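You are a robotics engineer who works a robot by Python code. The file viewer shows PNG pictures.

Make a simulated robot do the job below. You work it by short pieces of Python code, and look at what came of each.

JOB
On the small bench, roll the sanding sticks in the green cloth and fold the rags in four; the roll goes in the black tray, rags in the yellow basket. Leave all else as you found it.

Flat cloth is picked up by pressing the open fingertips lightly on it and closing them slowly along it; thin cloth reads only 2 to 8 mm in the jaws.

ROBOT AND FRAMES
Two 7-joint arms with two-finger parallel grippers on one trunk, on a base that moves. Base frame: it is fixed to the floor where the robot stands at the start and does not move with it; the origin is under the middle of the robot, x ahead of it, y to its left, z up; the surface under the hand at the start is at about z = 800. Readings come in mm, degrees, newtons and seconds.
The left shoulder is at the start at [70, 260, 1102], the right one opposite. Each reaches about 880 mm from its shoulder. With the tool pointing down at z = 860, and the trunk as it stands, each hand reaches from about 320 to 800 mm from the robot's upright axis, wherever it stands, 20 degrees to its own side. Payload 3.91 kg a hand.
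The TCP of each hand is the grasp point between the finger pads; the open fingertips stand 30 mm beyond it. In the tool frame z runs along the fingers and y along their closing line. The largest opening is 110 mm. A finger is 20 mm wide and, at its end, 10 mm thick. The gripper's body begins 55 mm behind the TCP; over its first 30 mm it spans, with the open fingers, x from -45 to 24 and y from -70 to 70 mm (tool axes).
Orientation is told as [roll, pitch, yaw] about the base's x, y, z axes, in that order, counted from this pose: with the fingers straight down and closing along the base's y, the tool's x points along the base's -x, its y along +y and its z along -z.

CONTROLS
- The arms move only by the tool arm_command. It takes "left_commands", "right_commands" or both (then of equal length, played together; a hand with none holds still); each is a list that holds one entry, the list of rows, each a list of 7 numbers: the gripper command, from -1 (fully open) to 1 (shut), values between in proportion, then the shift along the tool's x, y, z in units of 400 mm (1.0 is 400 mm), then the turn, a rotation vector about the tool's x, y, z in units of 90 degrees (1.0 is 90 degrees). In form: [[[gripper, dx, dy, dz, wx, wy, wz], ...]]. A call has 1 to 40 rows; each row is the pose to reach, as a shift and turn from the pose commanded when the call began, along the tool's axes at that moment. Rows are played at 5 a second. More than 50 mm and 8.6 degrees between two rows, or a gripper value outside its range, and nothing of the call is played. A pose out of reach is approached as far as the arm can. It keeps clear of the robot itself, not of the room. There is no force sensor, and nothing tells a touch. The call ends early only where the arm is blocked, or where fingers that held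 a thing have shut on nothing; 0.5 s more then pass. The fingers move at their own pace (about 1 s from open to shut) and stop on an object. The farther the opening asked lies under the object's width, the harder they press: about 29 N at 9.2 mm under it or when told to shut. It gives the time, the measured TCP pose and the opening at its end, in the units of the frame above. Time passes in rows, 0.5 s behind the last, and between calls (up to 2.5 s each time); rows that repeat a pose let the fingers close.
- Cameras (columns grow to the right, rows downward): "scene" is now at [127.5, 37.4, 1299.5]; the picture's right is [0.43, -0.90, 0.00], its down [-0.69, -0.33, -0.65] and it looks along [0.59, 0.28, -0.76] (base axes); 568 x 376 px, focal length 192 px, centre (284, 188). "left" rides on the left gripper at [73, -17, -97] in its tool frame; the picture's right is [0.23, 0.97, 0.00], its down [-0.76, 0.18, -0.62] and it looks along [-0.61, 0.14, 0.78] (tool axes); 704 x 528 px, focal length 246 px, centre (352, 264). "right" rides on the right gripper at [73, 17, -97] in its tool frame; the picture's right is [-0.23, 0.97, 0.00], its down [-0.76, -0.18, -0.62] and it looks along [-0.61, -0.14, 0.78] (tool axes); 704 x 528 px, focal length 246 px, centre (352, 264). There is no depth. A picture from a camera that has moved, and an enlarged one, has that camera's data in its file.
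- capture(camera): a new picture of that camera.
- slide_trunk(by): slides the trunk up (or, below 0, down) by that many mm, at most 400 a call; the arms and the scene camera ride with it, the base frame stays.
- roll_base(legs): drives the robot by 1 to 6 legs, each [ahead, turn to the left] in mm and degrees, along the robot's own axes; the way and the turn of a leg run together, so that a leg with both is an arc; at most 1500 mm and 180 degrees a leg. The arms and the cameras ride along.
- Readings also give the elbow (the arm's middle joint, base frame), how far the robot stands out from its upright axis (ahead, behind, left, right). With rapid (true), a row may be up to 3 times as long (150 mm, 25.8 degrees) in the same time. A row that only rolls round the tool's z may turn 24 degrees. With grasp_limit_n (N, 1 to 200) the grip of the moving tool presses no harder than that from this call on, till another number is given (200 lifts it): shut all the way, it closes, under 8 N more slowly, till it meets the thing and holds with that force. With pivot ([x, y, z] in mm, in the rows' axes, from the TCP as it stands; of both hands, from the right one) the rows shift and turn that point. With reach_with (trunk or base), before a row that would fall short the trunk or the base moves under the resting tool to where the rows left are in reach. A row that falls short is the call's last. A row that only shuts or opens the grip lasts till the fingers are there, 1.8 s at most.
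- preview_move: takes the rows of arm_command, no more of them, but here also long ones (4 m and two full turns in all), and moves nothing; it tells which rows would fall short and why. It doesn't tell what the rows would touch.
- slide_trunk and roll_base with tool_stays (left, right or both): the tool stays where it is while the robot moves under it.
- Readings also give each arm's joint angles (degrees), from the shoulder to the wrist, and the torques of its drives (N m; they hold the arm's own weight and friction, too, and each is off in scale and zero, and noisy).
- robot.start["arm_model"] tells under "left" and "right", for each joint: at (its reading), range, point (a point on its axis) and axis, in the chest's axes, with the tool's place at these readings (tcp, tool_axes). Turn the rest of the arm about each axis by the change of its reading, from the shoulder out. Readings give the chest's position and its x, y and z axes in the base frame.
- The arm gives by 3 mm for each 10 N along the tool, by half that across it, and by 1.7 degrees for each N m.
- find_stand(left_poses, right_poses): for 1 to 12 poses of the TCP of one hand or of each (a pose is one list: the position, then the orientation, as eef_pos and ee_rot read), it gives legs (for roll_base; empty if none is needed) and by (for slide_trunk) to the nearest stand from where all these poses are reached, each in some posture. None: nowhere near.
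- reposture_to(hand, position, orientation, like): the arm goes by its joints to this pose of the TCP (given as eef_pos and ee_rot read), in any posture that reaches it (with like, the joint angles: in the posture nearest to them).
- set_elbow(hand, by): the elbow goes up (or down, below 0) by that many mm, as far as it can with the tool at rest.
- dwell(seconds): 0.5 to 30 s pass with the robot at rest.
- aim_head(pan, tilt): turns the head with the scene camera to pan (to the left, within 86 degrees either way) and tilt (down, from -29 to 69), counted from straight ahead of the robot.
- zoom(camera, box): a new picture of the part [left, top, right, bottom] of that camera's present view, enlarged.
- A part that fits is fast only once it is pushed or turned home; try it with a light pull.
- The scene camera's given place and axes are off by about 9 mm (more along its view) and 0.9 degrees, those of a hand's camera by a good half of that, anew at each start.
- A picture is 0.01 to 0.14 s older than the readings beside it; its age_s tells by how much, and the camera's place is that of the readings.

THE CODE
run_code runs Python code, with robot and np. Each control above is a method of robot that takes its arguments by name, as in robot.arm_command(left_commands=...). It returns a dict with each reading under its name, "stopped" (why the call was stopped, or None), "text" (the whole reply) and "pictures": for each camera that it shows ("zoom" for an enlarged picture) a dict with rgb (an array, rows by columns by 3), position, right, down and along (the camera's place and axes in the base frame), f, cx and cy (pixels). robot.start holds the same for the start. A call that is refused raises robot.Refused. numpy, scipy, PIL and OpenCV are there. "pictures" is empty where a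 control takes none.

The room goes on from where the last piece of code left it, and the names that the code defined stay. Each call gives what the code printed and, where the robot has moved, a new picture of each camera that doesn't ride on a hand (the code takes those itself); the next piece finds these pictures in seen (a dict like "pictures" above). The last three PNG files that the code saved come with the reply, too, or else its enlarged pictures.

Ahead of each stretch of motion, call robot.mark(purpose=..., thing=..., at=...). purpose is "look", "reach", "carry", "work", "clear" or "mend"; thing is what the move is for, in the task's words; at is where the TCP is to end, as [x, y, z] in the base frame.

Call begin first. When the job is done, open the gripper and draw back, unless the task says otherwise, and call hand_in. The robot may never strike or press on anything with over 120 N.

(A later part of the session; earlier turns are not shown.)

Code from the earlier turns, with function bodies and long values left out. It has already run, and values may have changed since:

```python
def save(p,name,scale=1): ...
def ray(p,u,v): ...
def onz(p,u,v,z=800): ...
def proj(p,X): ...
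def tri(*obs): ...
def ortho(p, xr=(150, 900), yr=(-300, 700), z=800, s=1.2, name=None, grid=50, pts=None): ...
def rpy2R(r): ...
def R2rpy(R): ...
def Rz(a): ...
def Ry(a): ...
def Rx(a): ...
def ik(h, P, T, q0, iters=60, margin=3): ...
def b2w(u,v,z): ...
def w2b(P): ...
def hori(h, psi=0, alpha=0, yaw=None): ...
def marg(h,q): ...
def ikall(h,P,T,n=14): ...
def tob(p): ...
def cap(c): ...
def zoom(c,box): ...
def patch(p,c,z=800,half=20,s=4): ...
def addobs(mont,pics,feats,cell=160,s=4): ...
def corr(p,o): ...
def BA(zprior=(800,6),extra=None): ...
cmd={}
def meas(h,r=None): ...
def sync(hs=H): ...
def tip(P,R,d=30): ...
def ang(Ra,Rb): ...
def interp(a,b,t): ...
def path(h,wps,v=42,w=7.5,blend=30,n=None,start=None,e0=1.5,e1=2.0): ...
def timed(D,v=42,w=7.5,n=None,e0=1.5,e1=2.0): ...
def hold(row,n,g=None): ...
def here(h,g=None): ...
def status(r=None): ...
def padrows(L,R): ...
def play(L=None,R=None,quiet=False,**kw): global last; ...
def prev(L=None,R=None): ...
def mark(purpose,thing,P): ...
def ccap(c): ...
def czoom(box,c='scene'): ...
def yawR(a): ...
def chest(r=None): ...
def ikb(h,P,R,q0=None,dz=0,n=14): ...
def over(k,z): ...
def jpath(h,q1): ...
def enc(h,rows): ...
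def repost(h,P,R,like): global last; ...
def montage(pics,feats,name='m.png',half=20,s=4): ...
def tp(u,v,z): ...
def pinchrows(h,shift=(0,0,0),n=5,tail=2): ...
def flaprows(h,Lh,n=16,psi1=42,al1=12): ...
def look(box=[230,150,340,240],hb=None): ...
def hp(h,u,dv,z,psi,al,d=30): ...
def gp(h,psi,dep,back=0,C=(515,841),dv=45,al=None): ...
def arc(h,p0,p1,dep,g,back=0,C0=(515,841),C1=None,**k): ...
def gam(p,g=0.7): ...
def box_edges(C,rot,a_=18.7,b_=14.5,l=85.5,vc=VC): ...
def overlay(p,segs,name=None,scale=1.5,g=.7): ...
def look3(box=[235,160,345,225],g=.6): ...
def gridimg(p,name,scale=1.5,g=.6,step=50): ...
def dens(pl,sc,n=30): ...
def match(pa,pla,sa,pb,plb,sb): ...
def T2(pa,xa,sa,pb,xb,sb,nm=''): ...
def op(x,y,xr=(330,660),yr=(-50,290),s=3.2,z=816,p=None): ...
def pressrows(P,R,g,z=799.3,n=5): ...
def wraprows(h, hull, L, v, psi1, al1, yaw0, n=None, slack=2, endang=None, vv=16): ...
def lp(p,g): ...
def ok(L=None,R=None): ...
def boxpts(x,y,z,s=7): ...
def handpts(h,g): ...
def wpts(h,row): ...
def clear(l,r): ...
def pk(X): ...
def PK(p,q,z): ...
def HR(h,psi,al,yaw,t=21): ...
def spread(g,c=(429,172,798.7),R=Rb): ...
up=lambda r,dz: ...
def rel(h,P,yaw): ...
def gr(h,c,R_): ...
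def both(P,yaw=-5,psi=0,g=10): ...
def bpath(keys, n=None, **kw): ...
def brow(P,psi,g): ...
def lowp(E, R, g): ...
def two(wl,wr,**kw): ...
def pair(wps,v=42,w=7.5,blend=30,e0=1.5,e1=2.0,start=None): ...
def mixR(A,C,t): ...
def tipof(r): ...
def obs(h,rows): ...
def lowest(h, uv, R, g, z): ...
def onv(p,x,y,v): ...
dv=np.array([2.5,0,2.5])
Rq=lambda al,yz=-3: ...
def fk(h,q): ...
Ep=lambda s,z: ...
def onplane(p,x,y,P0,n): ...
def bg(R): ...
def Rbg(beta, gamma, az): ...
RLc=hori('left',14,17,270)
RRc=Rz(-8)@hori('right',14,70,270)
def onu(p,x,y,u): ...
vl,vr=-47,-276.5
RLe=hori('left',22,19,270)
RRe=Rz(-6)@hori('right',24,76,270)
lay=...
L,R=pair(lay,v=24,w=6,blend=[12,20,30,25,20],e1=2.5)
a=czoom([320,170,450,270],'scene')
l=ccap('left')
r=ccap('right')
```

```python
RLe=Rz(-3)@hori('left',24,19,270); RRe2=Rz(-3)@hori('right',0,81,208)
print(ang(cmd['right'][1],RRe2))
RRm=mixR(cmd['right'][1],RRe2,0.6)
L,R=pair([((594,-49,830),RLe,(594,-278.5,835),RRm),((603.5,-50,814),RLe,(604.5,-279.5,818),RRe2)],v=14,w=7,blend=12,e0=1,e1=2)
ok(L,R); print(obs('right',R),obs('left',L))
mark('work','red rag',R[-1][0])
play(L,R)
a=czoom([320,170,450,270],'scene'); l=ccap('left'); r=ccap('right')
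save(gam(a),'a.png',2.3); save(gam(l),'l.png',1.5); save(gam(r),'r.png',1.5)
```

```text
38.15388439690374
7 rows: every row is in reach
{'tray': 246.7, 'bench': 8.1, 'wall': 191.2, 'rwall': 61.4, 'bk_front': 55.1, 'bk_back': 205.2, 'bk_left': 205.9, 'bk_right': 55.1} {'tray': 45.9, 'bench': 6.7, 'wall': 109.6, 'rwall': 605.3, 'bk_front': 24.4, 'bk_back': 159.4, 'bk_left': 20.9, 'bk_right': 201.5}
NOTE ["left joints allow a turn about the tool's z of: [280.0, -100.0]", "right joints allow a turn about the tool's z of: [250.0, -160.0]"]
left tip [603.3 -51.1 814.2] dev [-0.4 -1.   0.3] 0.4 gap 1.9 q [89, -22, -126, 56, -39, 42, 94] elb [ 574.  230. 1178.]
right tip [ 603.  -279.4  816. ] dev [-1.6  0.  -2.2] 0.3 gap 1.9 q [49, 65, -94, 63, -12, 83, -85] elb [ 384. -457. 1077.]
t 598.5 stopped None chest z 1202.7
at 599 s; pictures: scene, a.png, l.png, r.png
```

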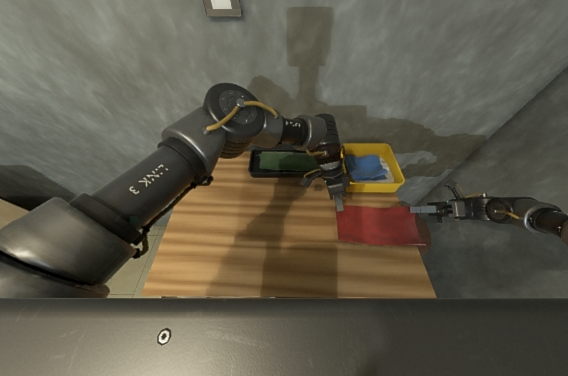

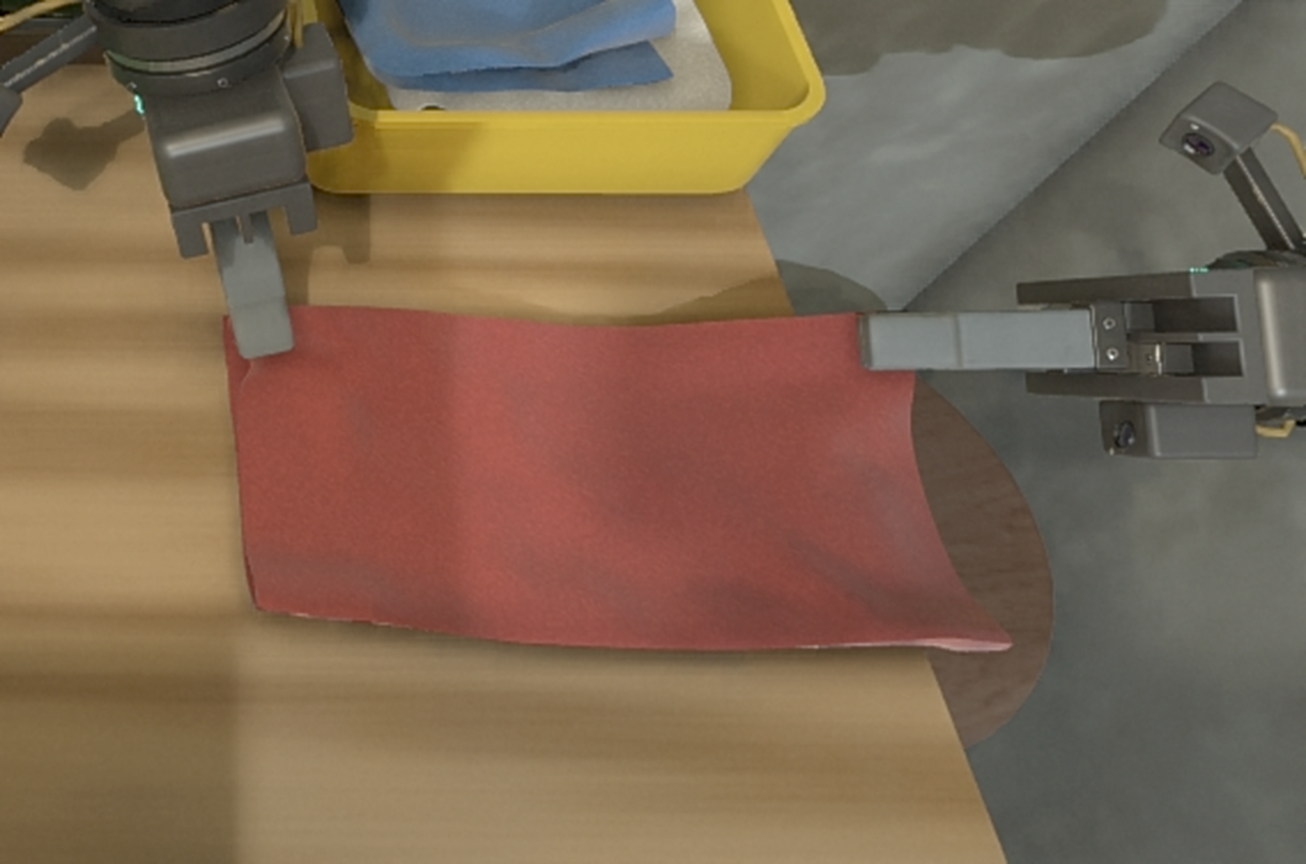

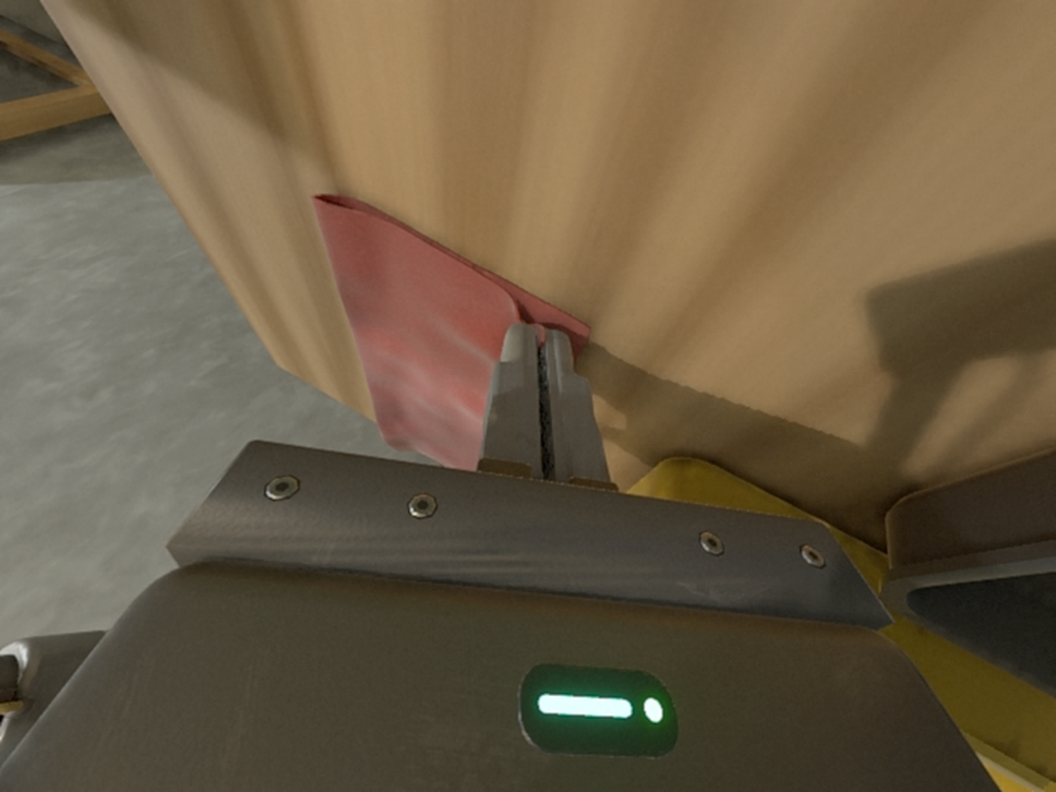

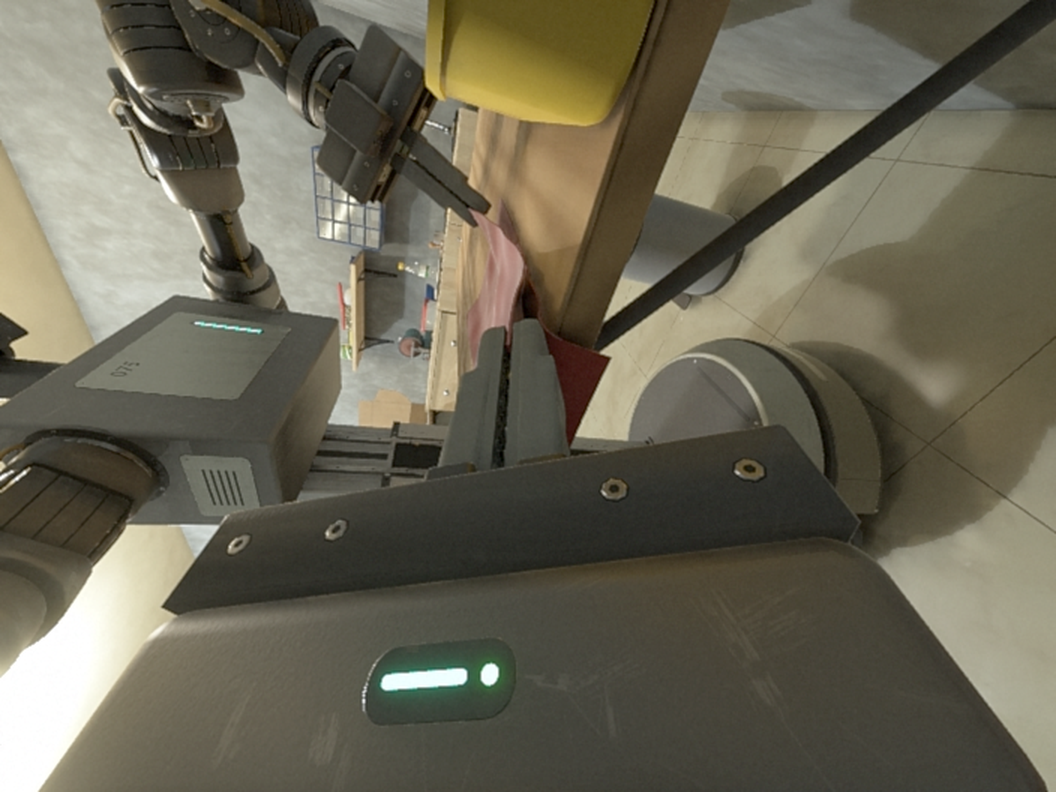

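```python
Rg=hori('right',0,84,180); print(dv)
PL0=cmd['left'][0]; PR0=cmd['right'][0]
RLw=hori('left',0,35,270)
L=[(PL0+[0,0,1.5],RLe,14),(PL0+[0,0,3],RLe,14)]
L+=path('left',[(PL0+[-2,4,40],RLe,14),(tip((590,220,965),RLw),RLw,30)],v=36,blend=25,start=L[-1],e0=2)
R=[(PR0+[0,0,2],RRe2,14),(PR0+[0,-2,3],RRe2,14)]
Epre=np.array([553,-328,771.])
R+=path('right',[(PR0+[-2,-38,2],RRe2,14),(lowp(Epre+dv,Rg,46),Rg,46)],v=18,w=6,blend=12,start=R[-1],e0=1.5)
ok(L,R); print(obs('right',R),obs('left',L)); print([tipof(x).round().tolist() for x in R])
mark('clear','red rag',L[-1][0])
play(L,R)
a=czoom([320,170,450,270],'scene'); zr=czoom([250,130,450,330],'right')
save(gam(a),'a.png',2.3); save(gam(zr),'zr.png',1.5)
```

```text
[2.5 0.  2.5]
14 rows: every row is in reach
{'tray': 246.1, 'bench': 8.0, 'wall': 191.2, 'rwall': 15.8, 'bk_front': 52.0, 'bk_back': 205.2, 'bk_left': 205.8, 'bk_right': 52.0} {'tray': 46.6, 'bench': 5.3, 'wall': 109.6, 'rwall': 605.3, 'bk_front': 25.2, 'bk_back': 159.9, 'bk_left': 21.5, 'bk_right': 201.7}
[[604.0, -280.0, 820.0], [604.0, -282.0, 821.0], [604.0, -287.0, 821.0], [603.0, -301.0, 820.0], [599.0, -316.0, 818.0], [591.0, -320.0, 814.0], [582.0, -321.0, 810.0], [573.0, -323.0, 805.0], [564.0, -324.0, 801.0], [558.0, -325.0, 797.0], [556.0, -326.0, 796.0]]
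NOTE ["left joints allow a turn about the tool's z of: [260.0, -80.0]", "right joints allow a turn about the tool's z of: [220.0, -140.0]"]
left tip [589.4 219.8 964.9] dev [-0.5 -0.2 -0.2] 0.3 gap 29.9 q [110, 37, -119, 127, -32, 5, 88] elb [ 532.  602. 1295.]
right tip [ 554.  -325.5  794.2] dev [-1.6  0.1 -2.3] 0.3 gap 45.9 q [47, 62, -102, 50, -20, 98, -72] elb [ 389. -447. 1059.]
t 602.0 stopped None chest z 1202.4
at 602 s; pictures: scene, a.png, zr.png
```

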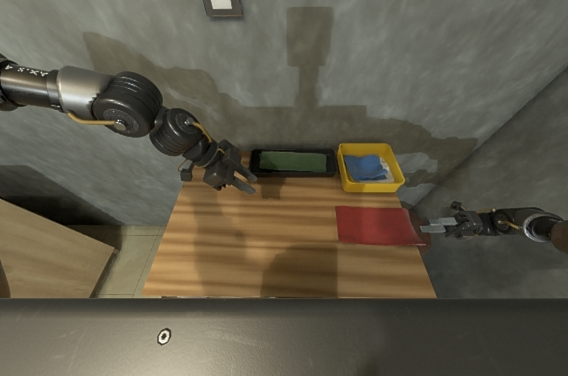

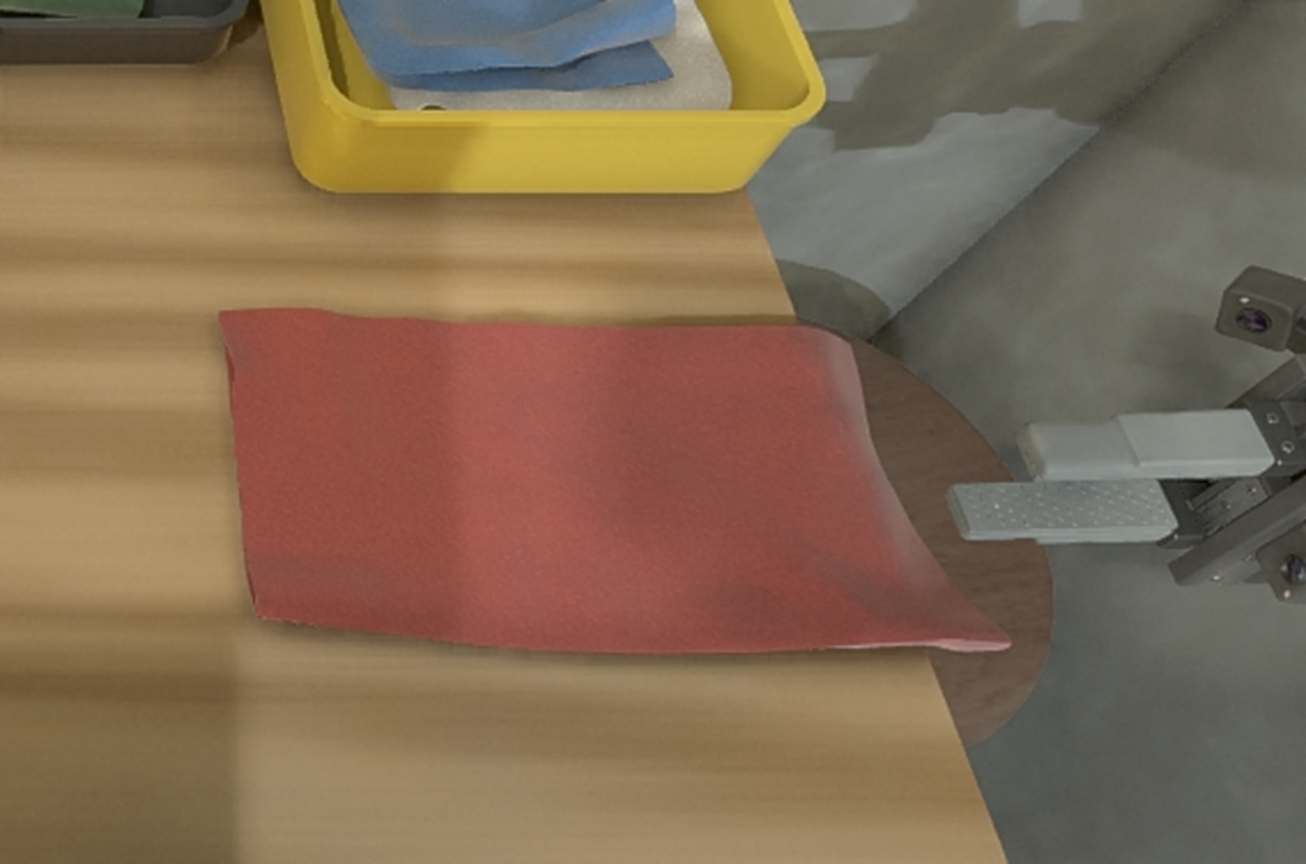

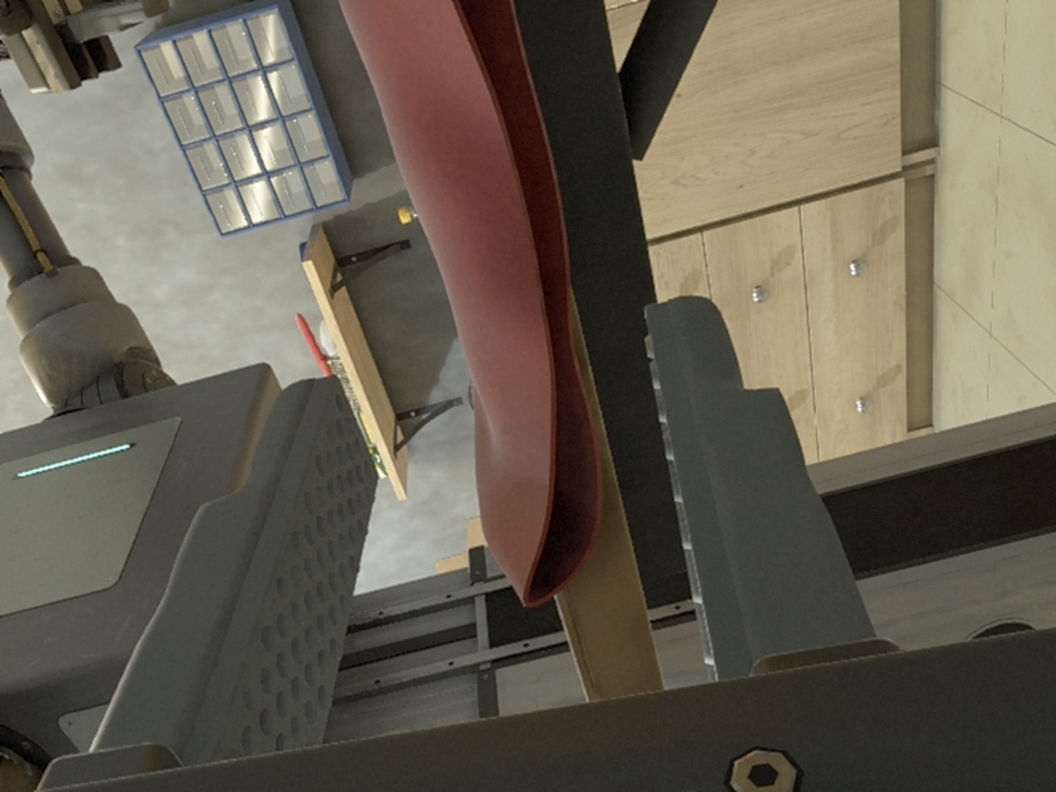

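```python
E=match(a,[(868,430),(885,480),(905,520),(935,565),(970,605),(1008,642)],2.3,zr,[(457,0),(490,100),(520,200),(542,300),(552,400),(552,480),(545,550),(528,603)],1.5)
for xy in [(512,0),(535,120),(560,210),(568,280),(572,340),(590,410),(601,490)]:
    print(xy,[onv(zr,xy[0]/1.5,xy[1]/1.5,v).round().tolist() for v in (-296,-300)])
print('top',[onv(zr,x/1.5,y/1.5,v).round().tolist() for x,y in [(400,180),(440,290),(470,380)] for v in (-270,-230)])
print([onz(a,x/2.3,y/2.3,805).round().tolist() for x,y in [(219,312),(500,324),(800,324),(260,617),(600,652),(900,645)]])
```

```text
(np.float64(868.0), np.float64(430.0)) [ 580.2 -293.   785.8] 0.0 (505, 150)
(np.float64(885.0), np.float64(480.0)) [ 559.  -292.   785.7] 0.2 (535, 267)
(np.float64(905.0), np.float64(520.0)) [ 541.6 -292.6  787.5] 0.3 (548, 357)
(np.float64(935.0), np.float64(565.0)) [ 522.5 -294.5  791.3] 0.2 (552, 448)
(np.float64(970.0), np.float64(605.0)) [ 505.2 -297.7  796.8] 0.1 (547, 531)
(np.float64(1008.0), np.float64(642.0000000000001)) [ 488.9 -299.8  805. ] 0.3 (528, 603)
(512, 0) [[602.0, -296.0, 779.0], [602.0, -300.0, 779.0]]
(535, 120) [[584.0, -296.0, 780.0], [585.0, -300.0, 780.0]]
(560, 210) [[569.0, -296.0, 779.0], [571.0, -300.0, 779.0]]
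(568, 280) [[557.0, -296.0, 781.0], [558.0, -300.0, 781.0]]
(572, 340) [[545.0, -296.0, 782.0], [547.0, -300.0, 782.0]]
(590, 410) [[530.0, -296.0, 782.0], [532.0, -300.0, 782.0]]
(601, 490) [[511.0, -296.0, 784.0], [514.0, -300.0, 784.0]]
top [[574.0, -270.0, 806.0], [562.0, -230.0, 811.0], [551.0, -270.0, 806.0], [534.0, -230.0, 810.0], [529.0, -270.0, 805.0], [508.0, -230.0, 809.0]]
[[620.0, -38.0, 805.0], [616.0, -149.0, 805.0], [617.0, -269.0, 805.0], [495.0, -36.0, 805.0], [483.0, -154.0, 805.0], [487.0, -261.0, 805.0]]
at 602 s; pictures: none, as the robot has not moved
```

```python
uS=552
pts=[((-296,771),46),((-285,771.5),46),((-277,772),46),((-276.8,779),42),((-281,787),36),((-285,794),30),((-286,798),26),((-281,798.5),24),((-277,798.5),22)]
R=[(lowp(np.array([uS,-316,771])+dv,Rg,46),Rg,46)]+[(lowp(np.array([uS,v,z])+dv,Rg,g),Rg,g) for (v,z),g in pts]
ok(None,R); print(obs('right',R))
mark('reach','end of the red rag',R[-1][0])
play(None,R)
a=czoom([380,195,450,255],'scene'); zr=czoom([270,150,430,300],'right')
save(gam(a),'a.png',1.8); save(gam(zr),'zr.png',1.5)
```

```text
10 rows: every row is in reach
{'tray': 269.9, 'bench': 2.3, 'wall': 243.5, 'rwall': 27.8, 'bk_front': 107.4, 'bk_back': 246.1, 'bk_left': 218.1, 'bk_right': 107.4}
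NOTE ["right joints allow a turn about the tool's z of: [230.0, -190.0]"]
left tip [589.6 219.9 964.8] dev [-0.4 -0.1 -0.3] 0.3 gap 29.9 q [110, 37, -119, 127, -32, 5, 88] elb [ 532.  602. 1295.]
right tip [ 553.5 -275.8  810.1] dev [-1.1  0.  -2. ] 0.3 gap 21.9 q [46, 66, -93, 66, -24, 85, -71] elb [ 369. -462. 1076.]
t 604.3 stopped None chest z 1202.4
at 604 s; pictures: scene, a.png, zr.png
```

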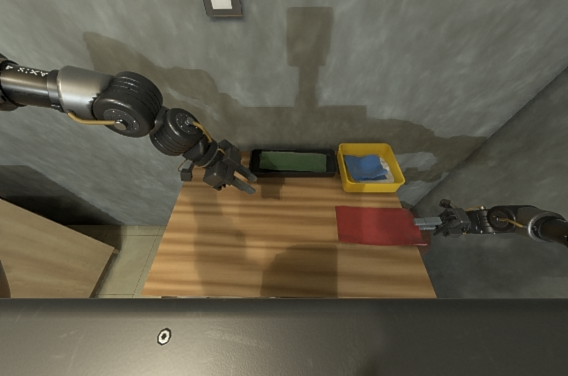

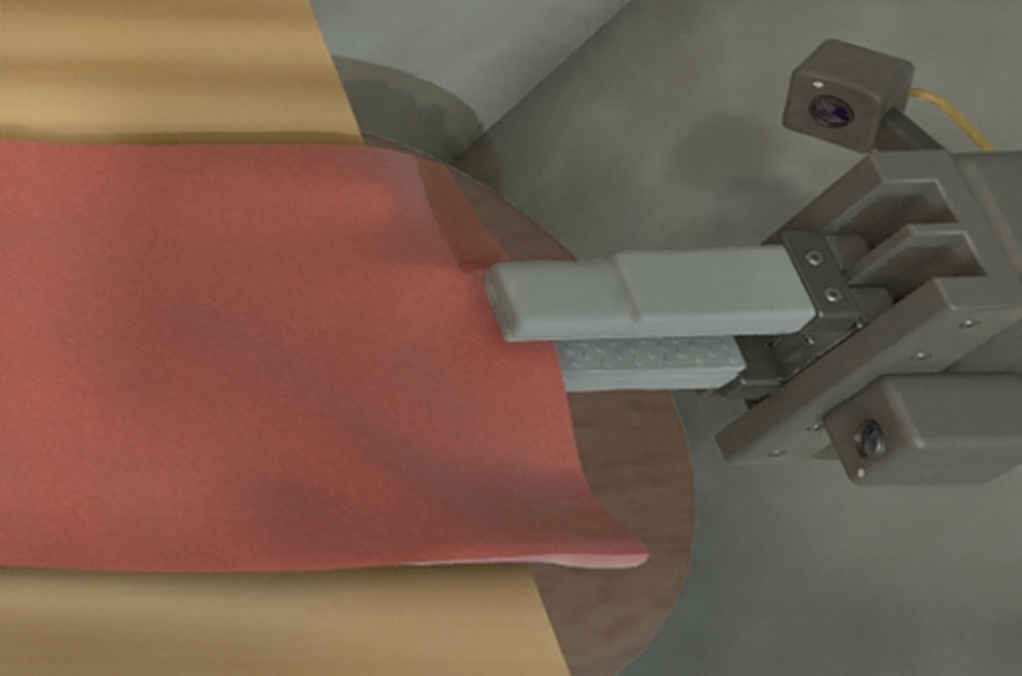

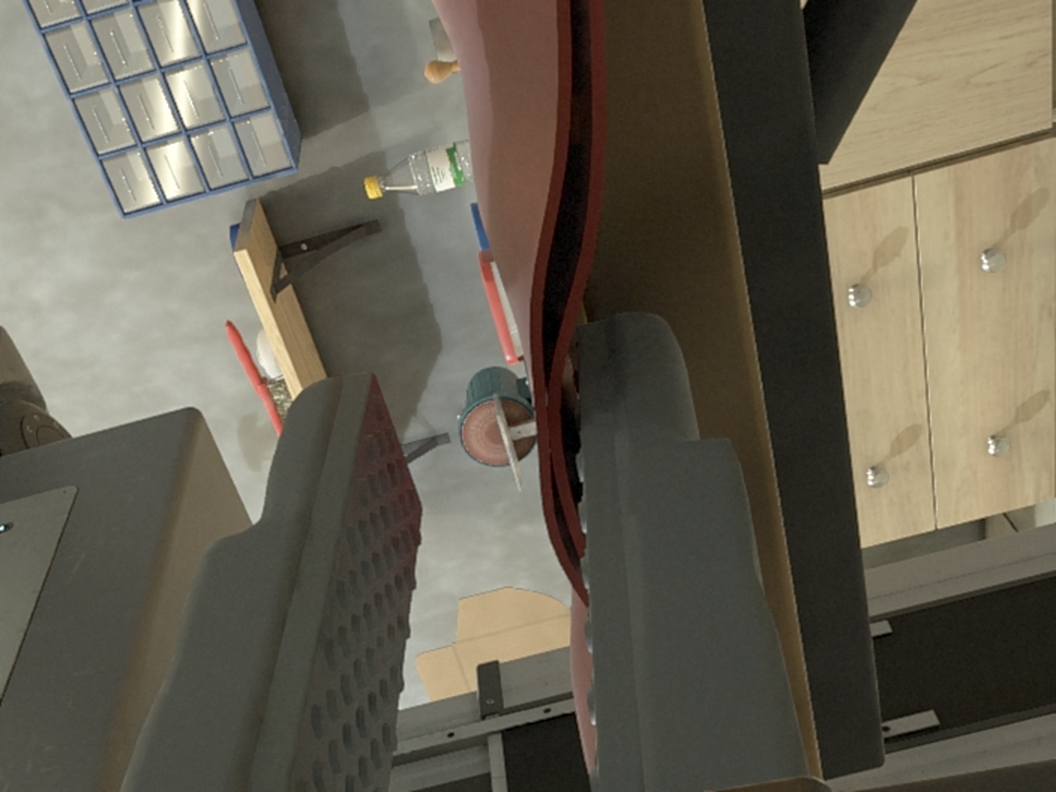

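```python
E0=np.array([uS,-277,798.5])
R=[(lowp(np.array([uS,-277,800.5])+dv,Rg,14),Rg,0),(lowp(np.array([uS,-277,804])+dv,Rg,3),Rg,0),(lowp(np.array([uS,-277,804])+dv,Rg,3),Rg,0)]
print([tipof(x).round(1) for x in R])
mark('reach','end of the red rag',R[-1][0])
play(None,R)
zr=czoom([270,150,430,300],'right'); save(gam(zr),'zr.png',1.2)
```

```text
[array([ 554.5, -276.3,  810. ]), array([ 554.5, -276.8,  808. ]), array([ 554.5, -276.8,  808. ])]
NOTE ["right joints allow a turn about the tool's z of: [230.0, -190.0]"]
left tip [589.6 219.8 964.8] dev [-0.4 -0.2 -0.3] 0.3 gap 29.9 q [110, 37, -119, 127, -32, 5, 88] elb [ 532.  602. 1295.]
right tip [ 553.  -276.6  806. ] dev [-1.6  0.2 -2.1] 0.3 gap 2.7 q [45, 66, -94, 65, -24, 86, -71] elb [ 371. -460. 1073.]
t 605.1 stopped None chest z 1202.4
at 605 s; pictures: scene, zr.png
```

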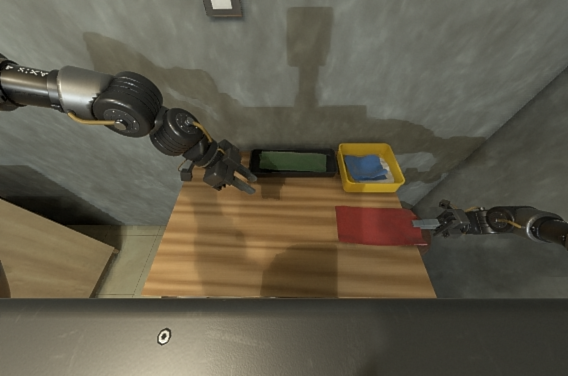

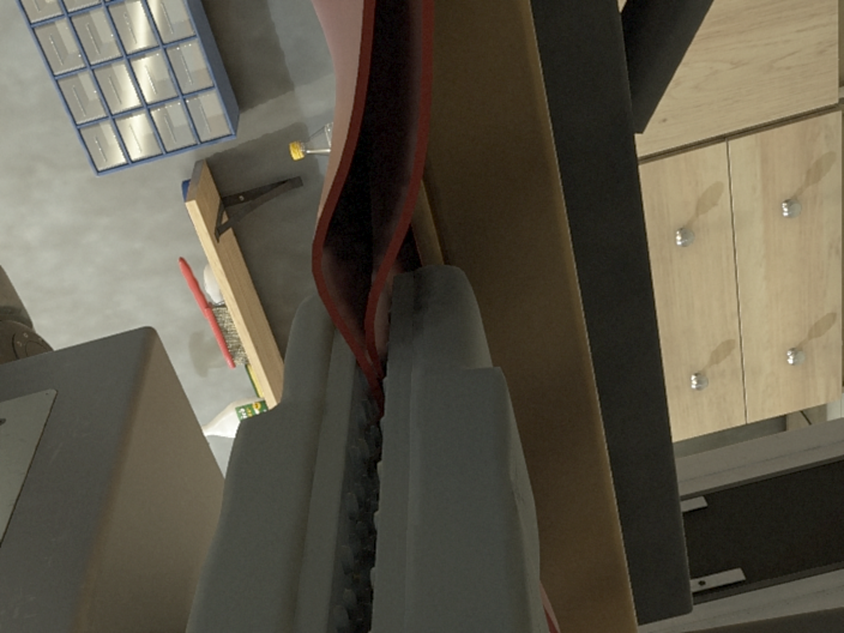

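```python
wps=[((556,-256,865),72),((562,-195,975),44),((580,-175,1090),16),((650,-205,1145),8)]
R=path('right',[(tip(p,Rq(al,0)),Rq(al,0),0) for p,al in wps],v=30,w=6,blend=40,e1=4)
ok(None,R); print(obs('right',R))
mark('carry','red rag',R[-1][0])
play(None,R)
```

```text
18 rows: every row is in reach
{'tray': 249.1, 'bench': 5.8, 'wall': 148.0, 'rwall': 67.2, 'bk_front': 93.1, 'bk_back': 236.9, 'bk_left': 184.6, 'bk_right': 93.1}
NOTE ["right joints allow a turn about the tool's z of: [200.0, -140.0]"]
left tip [589.6 219.5 964.7] dev [-0.4 -0.5 -0.4] 0.3 gap 29.9 q [110, 37, -119, 127, -32, 5, 88] elb [ 533.  602. 1295.]
right tip [ 649.8 -207.  1143.5] dev [-0.  -2.1 -1.5] 0.5 gap 2.7 q [140, 45, -122, 103, -81, 39, -36] elb [ 439. -375. 1411.]
t 609.1 stopped None chest z 1201.9
at 609 s; pictures: scene
```

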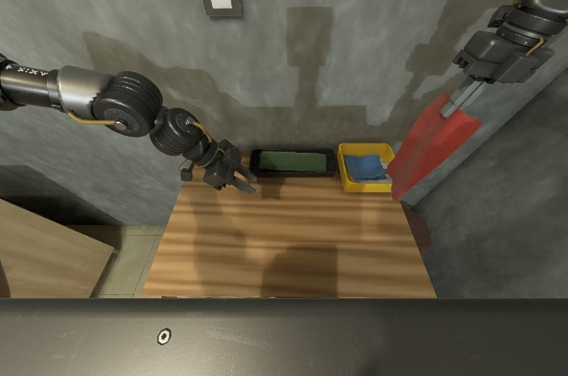

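```python
a=czoom([345,100,485,220],'scene'); l=ccap('left'); r=ccap('right')
save(gam(a),'a.png',2.3); save(gam(l),'l.png',1.5); save(gam(r),'r.png',1.5)
```

```text
at 611 s; pictures: a.png, l.png, r.png
```

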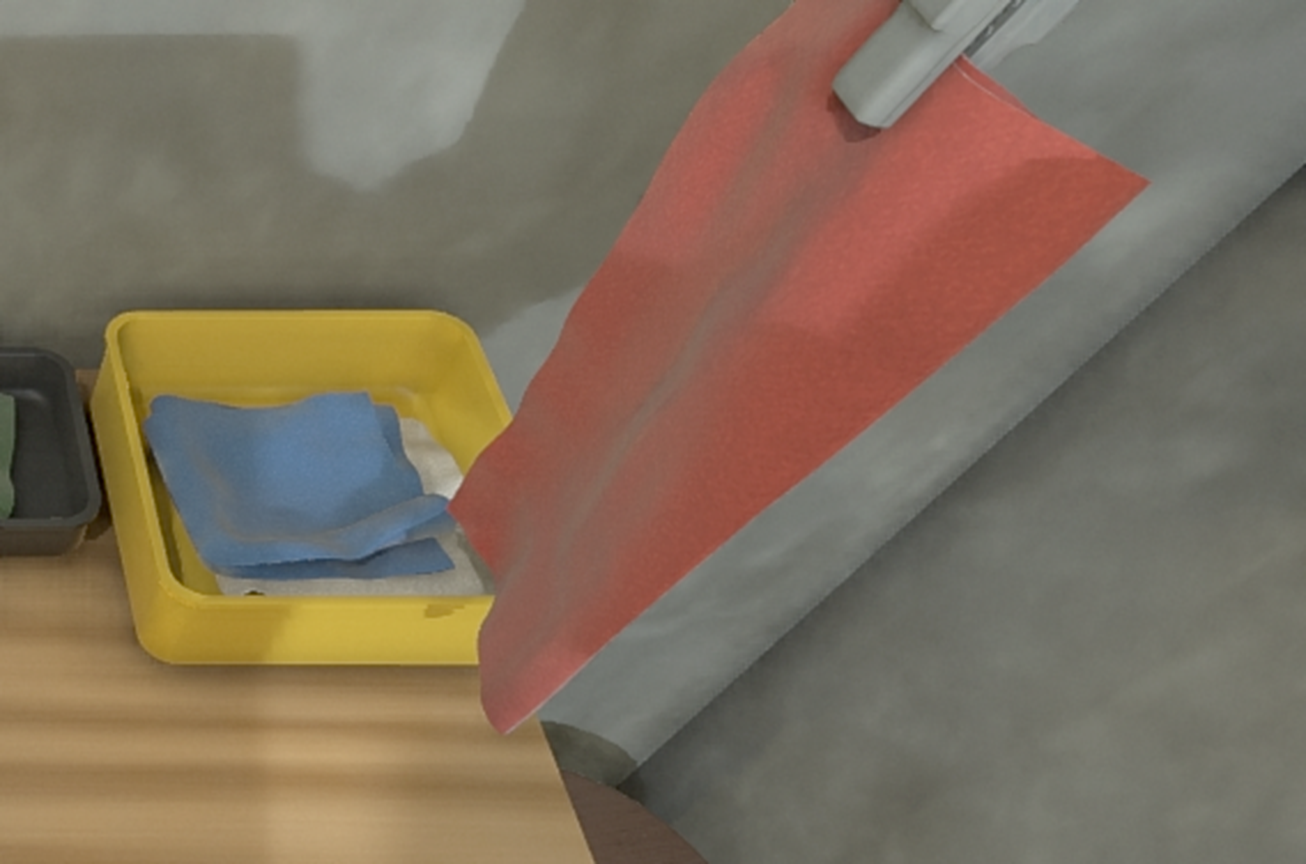

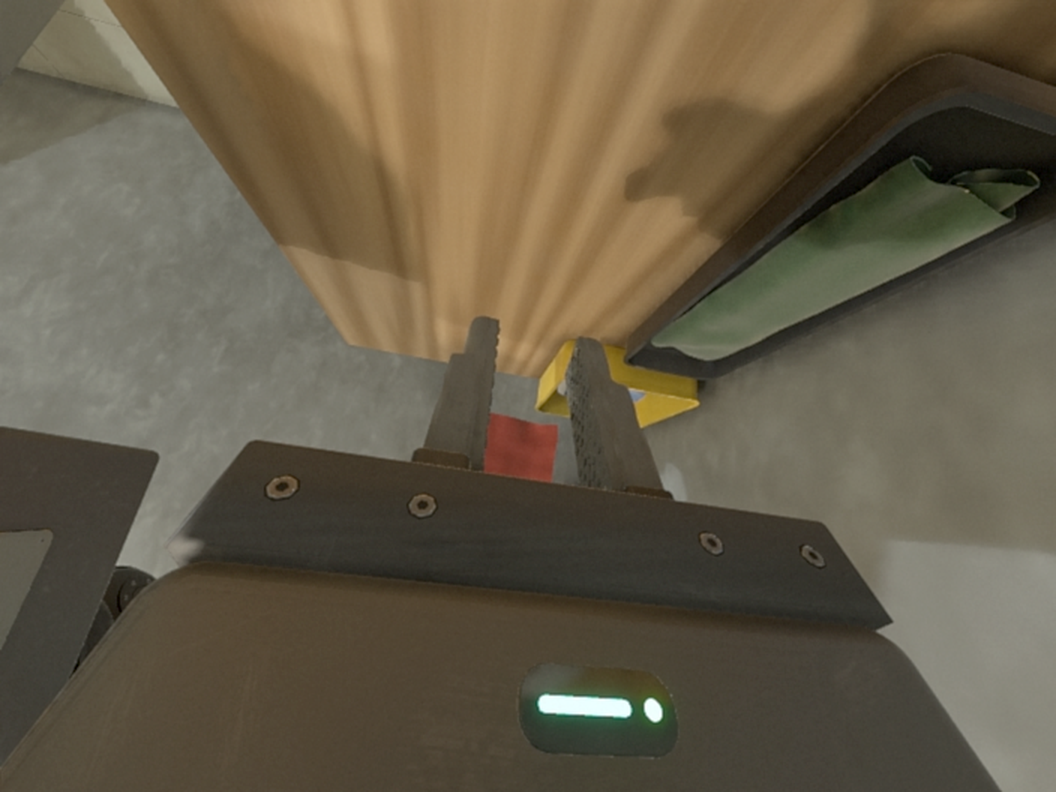

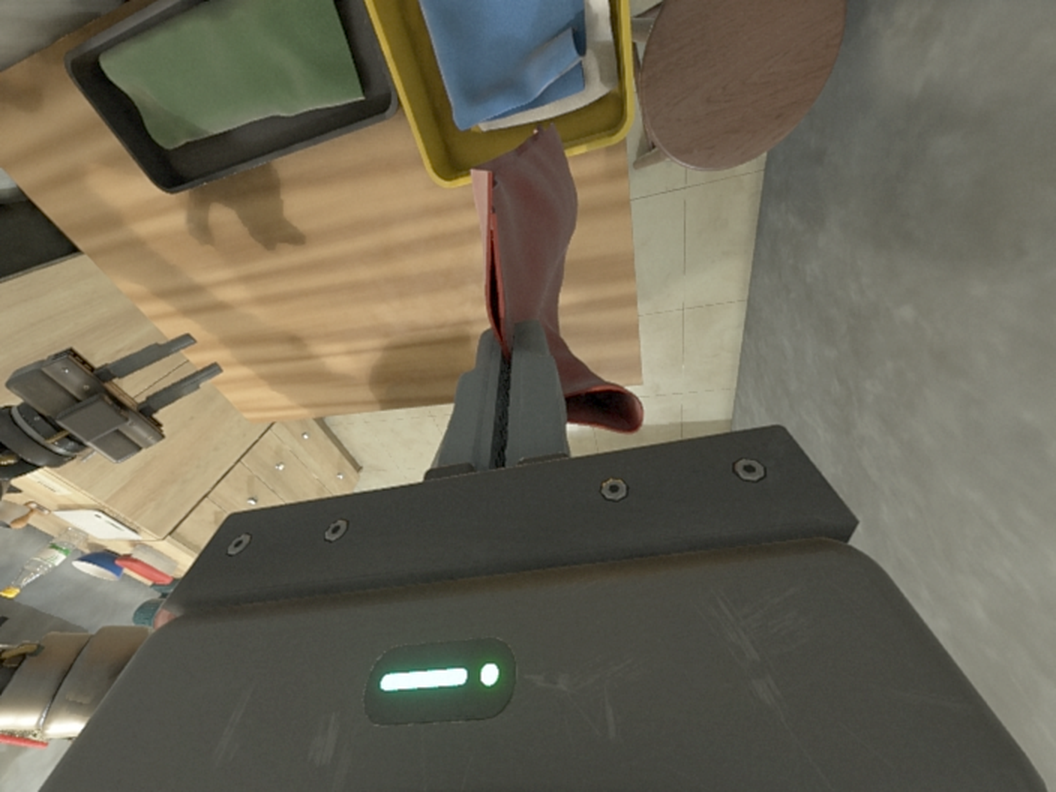

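```python
T2(a,(448,510),2.3,l,(557,425),1.5,'far bottom a/l');T2(a,(448,510),2.3,r,(542,126),1.5,'far bottom a/r')
T2(a,(1152,181),2.3,r,(640,410),1.5,'near top a/r')
zr=czoom([280,60,460,310],'right'); zb=czoom([250,0,440,125],'right'); ab=czoom([330,130,410,200],'scene')
save(gam(zr),'zr.png',1.6); save(gam(zb),'zb.png',1.5); save(gam(ab),'ab.png',2)
```

```text
far bottom a/l [ 705.7 -202.3  895.3] 0.0
far bottom a/r [ 705.6 -201.6  895.9] 0.5
near top a/r [ 610.9 -254.4 1149.4] 2.0
at 611 s; pictures: zr.png, zb.png, ab.png
```

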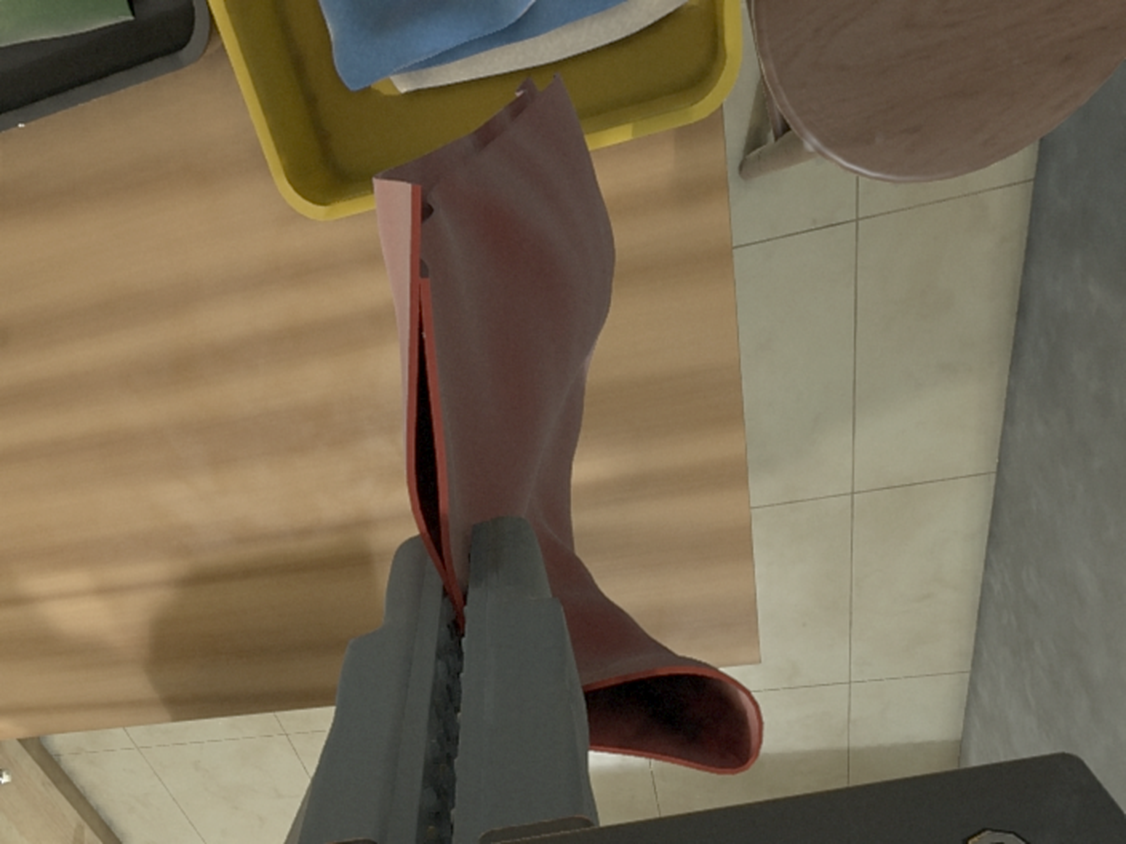

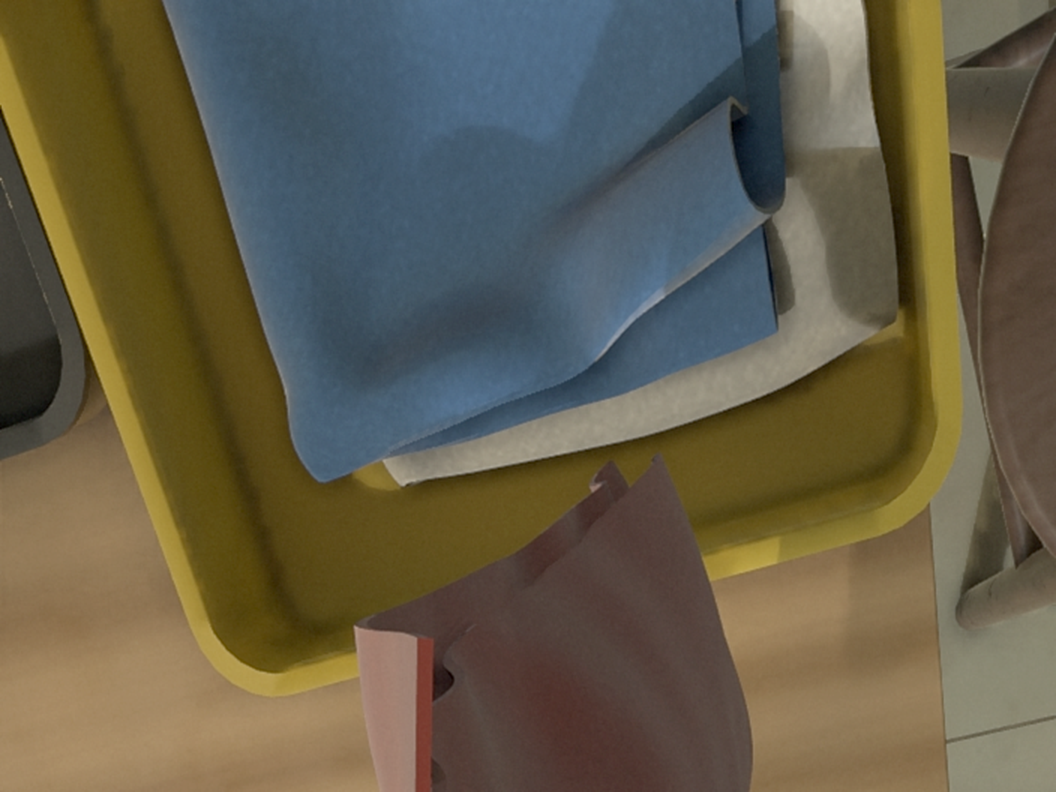

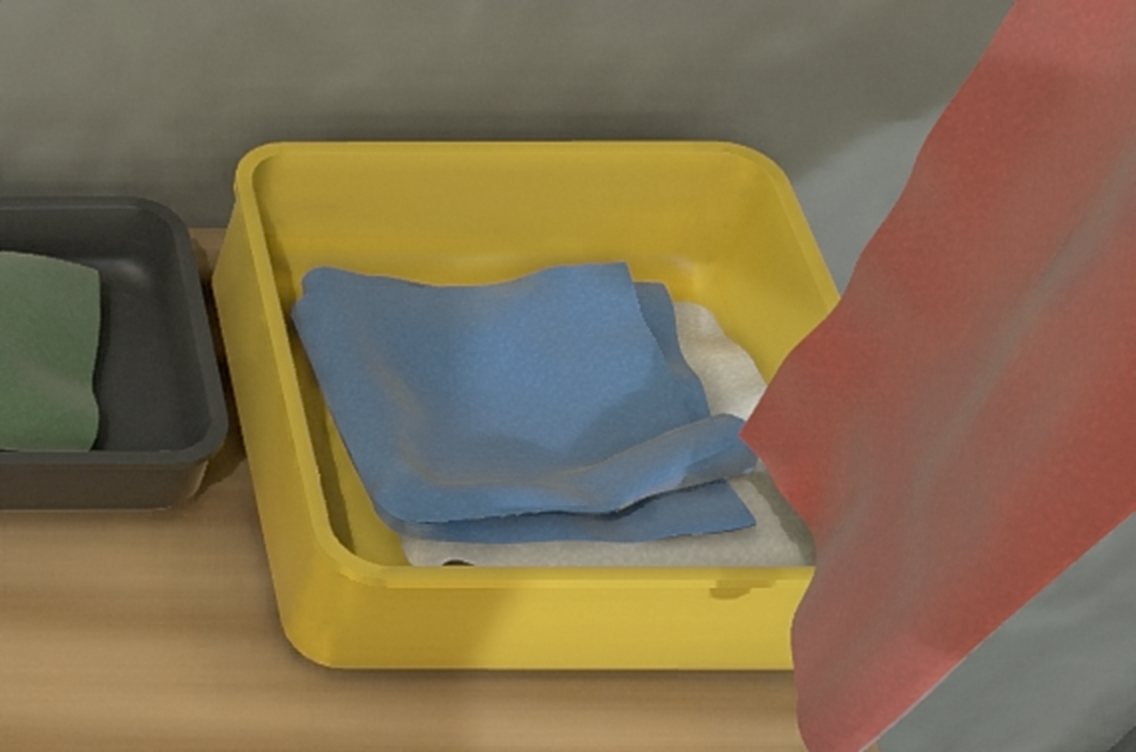

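```python
match(a,[(448,510),(470,543),(492,572),(480,640),(482,690),(503,735)],2.3,zr,[(555,75),(590,160),(612,250),(605,320),(585,370),(572,470),(572,540)],1.6)
for z in (895,900,905): print(z,[onz(a,x/2.3,y/2.3,z).round().tolist() for x,y in [(480,640),(482,690),(503,735)]],[onz(zr,x/1.6,y/1.6,z).round().tolist() for x,y in [(590,160),(612,250),(605,320),(585,370)]])
T2(ab,(755,523),2,zb,(777,331),1.5,'blue lower near right')
T2(ab,(735,415),2,zb,(732,100),1.5,'tube top')
T2(ab,(410,520),2,zb,(325,480),1.5,'blue near left')
T2(ab,(620,508),2,zb,(600,358),1.5,'blue near mid')
```

```text
(np.float64(448.0), np.float64(510.0)) [ 707.4 -206.7  891.3] 4.9 (555, 75)
(np.float64(470.0), np.float64(543.0)) [ 692.2 -211.8  887.8] 0.2 (571, 115)
(np.float64(492.0), np.float64(572.0)) [ 675.1 -216.5  888.3] 0.0 (591, 163)
(np.float64(480.0), np.float64(640.0)) [ 654.6 -216.1  863.3] 0.1 (602, 208)
(np.float64(482.0), np.float64(690.0)) [ 635.8 -217.   850.2] 0.5 (611, 247)
(np.float64(503.0), np.float64(735.0)) [ 592.9 -199.   881.9] 0.1 (585, 373)
895 [[633.0, -195.0, 895.0], [607.0, -189.0, 895.0], [585.0, -191.0, 895.0]] [[677.0, -217.0, 895.0], [644.0, -220.0, 895.0], [618.0, -213.0, 895.0], [599.0, -201.0, 895.0]]
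900 [[629.0, -192.0, 900.0], [604.0, -185.0, 900.0], [582.0, -187.0, 900.0]] [[678.0, -217.0, 900.0], [645.0, -221.0, 900.0], [619.0, -214.0, 900.0], [600.0, -202.0, 900.0]]
905 [[626.0, -189.0, 905.0], [601.0, -182.0, 905.0], [579.0, -184.0, 905.0]] [[678.0, -218.0, 905.0], [646.0, -221.0, 905.0], [621.0, -214.0, 905.0], [602.0, -202.0, 905.0]]
blue lower near right [ 720.5 -236.7  832.6] 0.3
tube top [ 760.6 -234.6  843.8] 1.9
blue near left [ 717.7 -117.3  837.5] 0.7
blue near mid [ 726.  -192.8  832.8] 0.8
at 611 s; pictures: none, as the robot has not moved
```

```python
uB=786
wps=[((760,-240,1140),9),((uB,-247,1120),10),((uB,-246,1084),10),((uB,-212,1060),11),((uB,-148,1002),12),((uB,-96,957),12)]
R=path('right',[(tip(p,Rq(al,0)),Rq(al,0),0) for p,al in wps],v=20,w=6,blend=[20,14,12,20,20,20],e0=2.5,e1=2.5)
ok(None,R); print(obs('right',R))
mark('work','red rag',R[-1][0])
```

```text
22 rows: every row is in reach
{'tray': 128.3, 'bench': 154.6, 'wall': 12.0, 'rwall': 320.2, 'bk_front': 130.8, 'bk_back': 121.0, 'bk_left': 97.9, 'bk_right': 178.1}
at 611 s; pictures: scene
```

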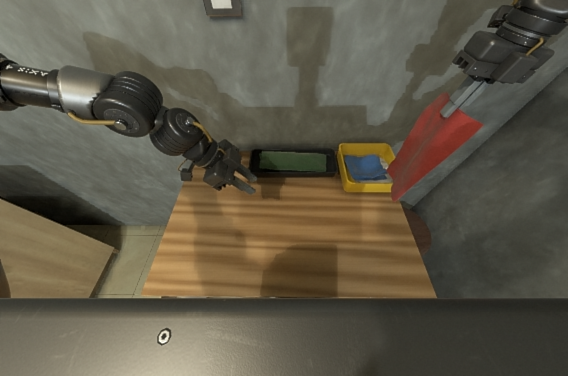

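```python
uB=783
wps=[((760,-240,1140),9),((uB,-247,1120),10),((uB,-246,1084),10),((uB,-212,1060),11),((uB,-148,1002),12),((uB,-96,957),12)]
R=path('right',[(tip(p,Rq(al,0)),Rq(al,0),0) for p,al in wps],v=20,w=6,blend=[20,14,12,20,20,20],e0=2.5,e1=2.5)
ok(None,R); print(obs('right',R))
mark('work','red rag',R[-1][0])
play(None,R)
ab=czoom([325,115,425,200],'scene'); r=ccap('right')
save(gam(ab),'ab.png',2.2); save(gam(r),'r.png',1.6)
```

```text
22 rows: every row is in reach
{'tray': 128.3, 'bench': 154.6, 'wall': 15.0, 'rwall': 320.2, 'bk_front': 128.8, 'bk_back': 122.9, 'bk_left': 97.9, 'bk_right': 178.1}
NOTE ["right joints allow a turn about the tool's z of: [210.0, -150.0]"]
left tip [589.8 219.7 964.6] dev [-0.3 -0.2 -0.5] 0.3 gap 29.9 q [110, 37, -119, 127, -32, 4, 88] elb [ 533.  602. 1295.]
right tip [782.7 -97.1 955.5] dev [-0.2 -1.3 -1.5] 0.4 gap 2.7 q [108, 28, -120, 79, -62, 27, -35] elb [ 575. -278. 1298.]
t 616.2 stopped None chest z 1203.0
at 617 s; pictures: scene, ab.png, r.png
```

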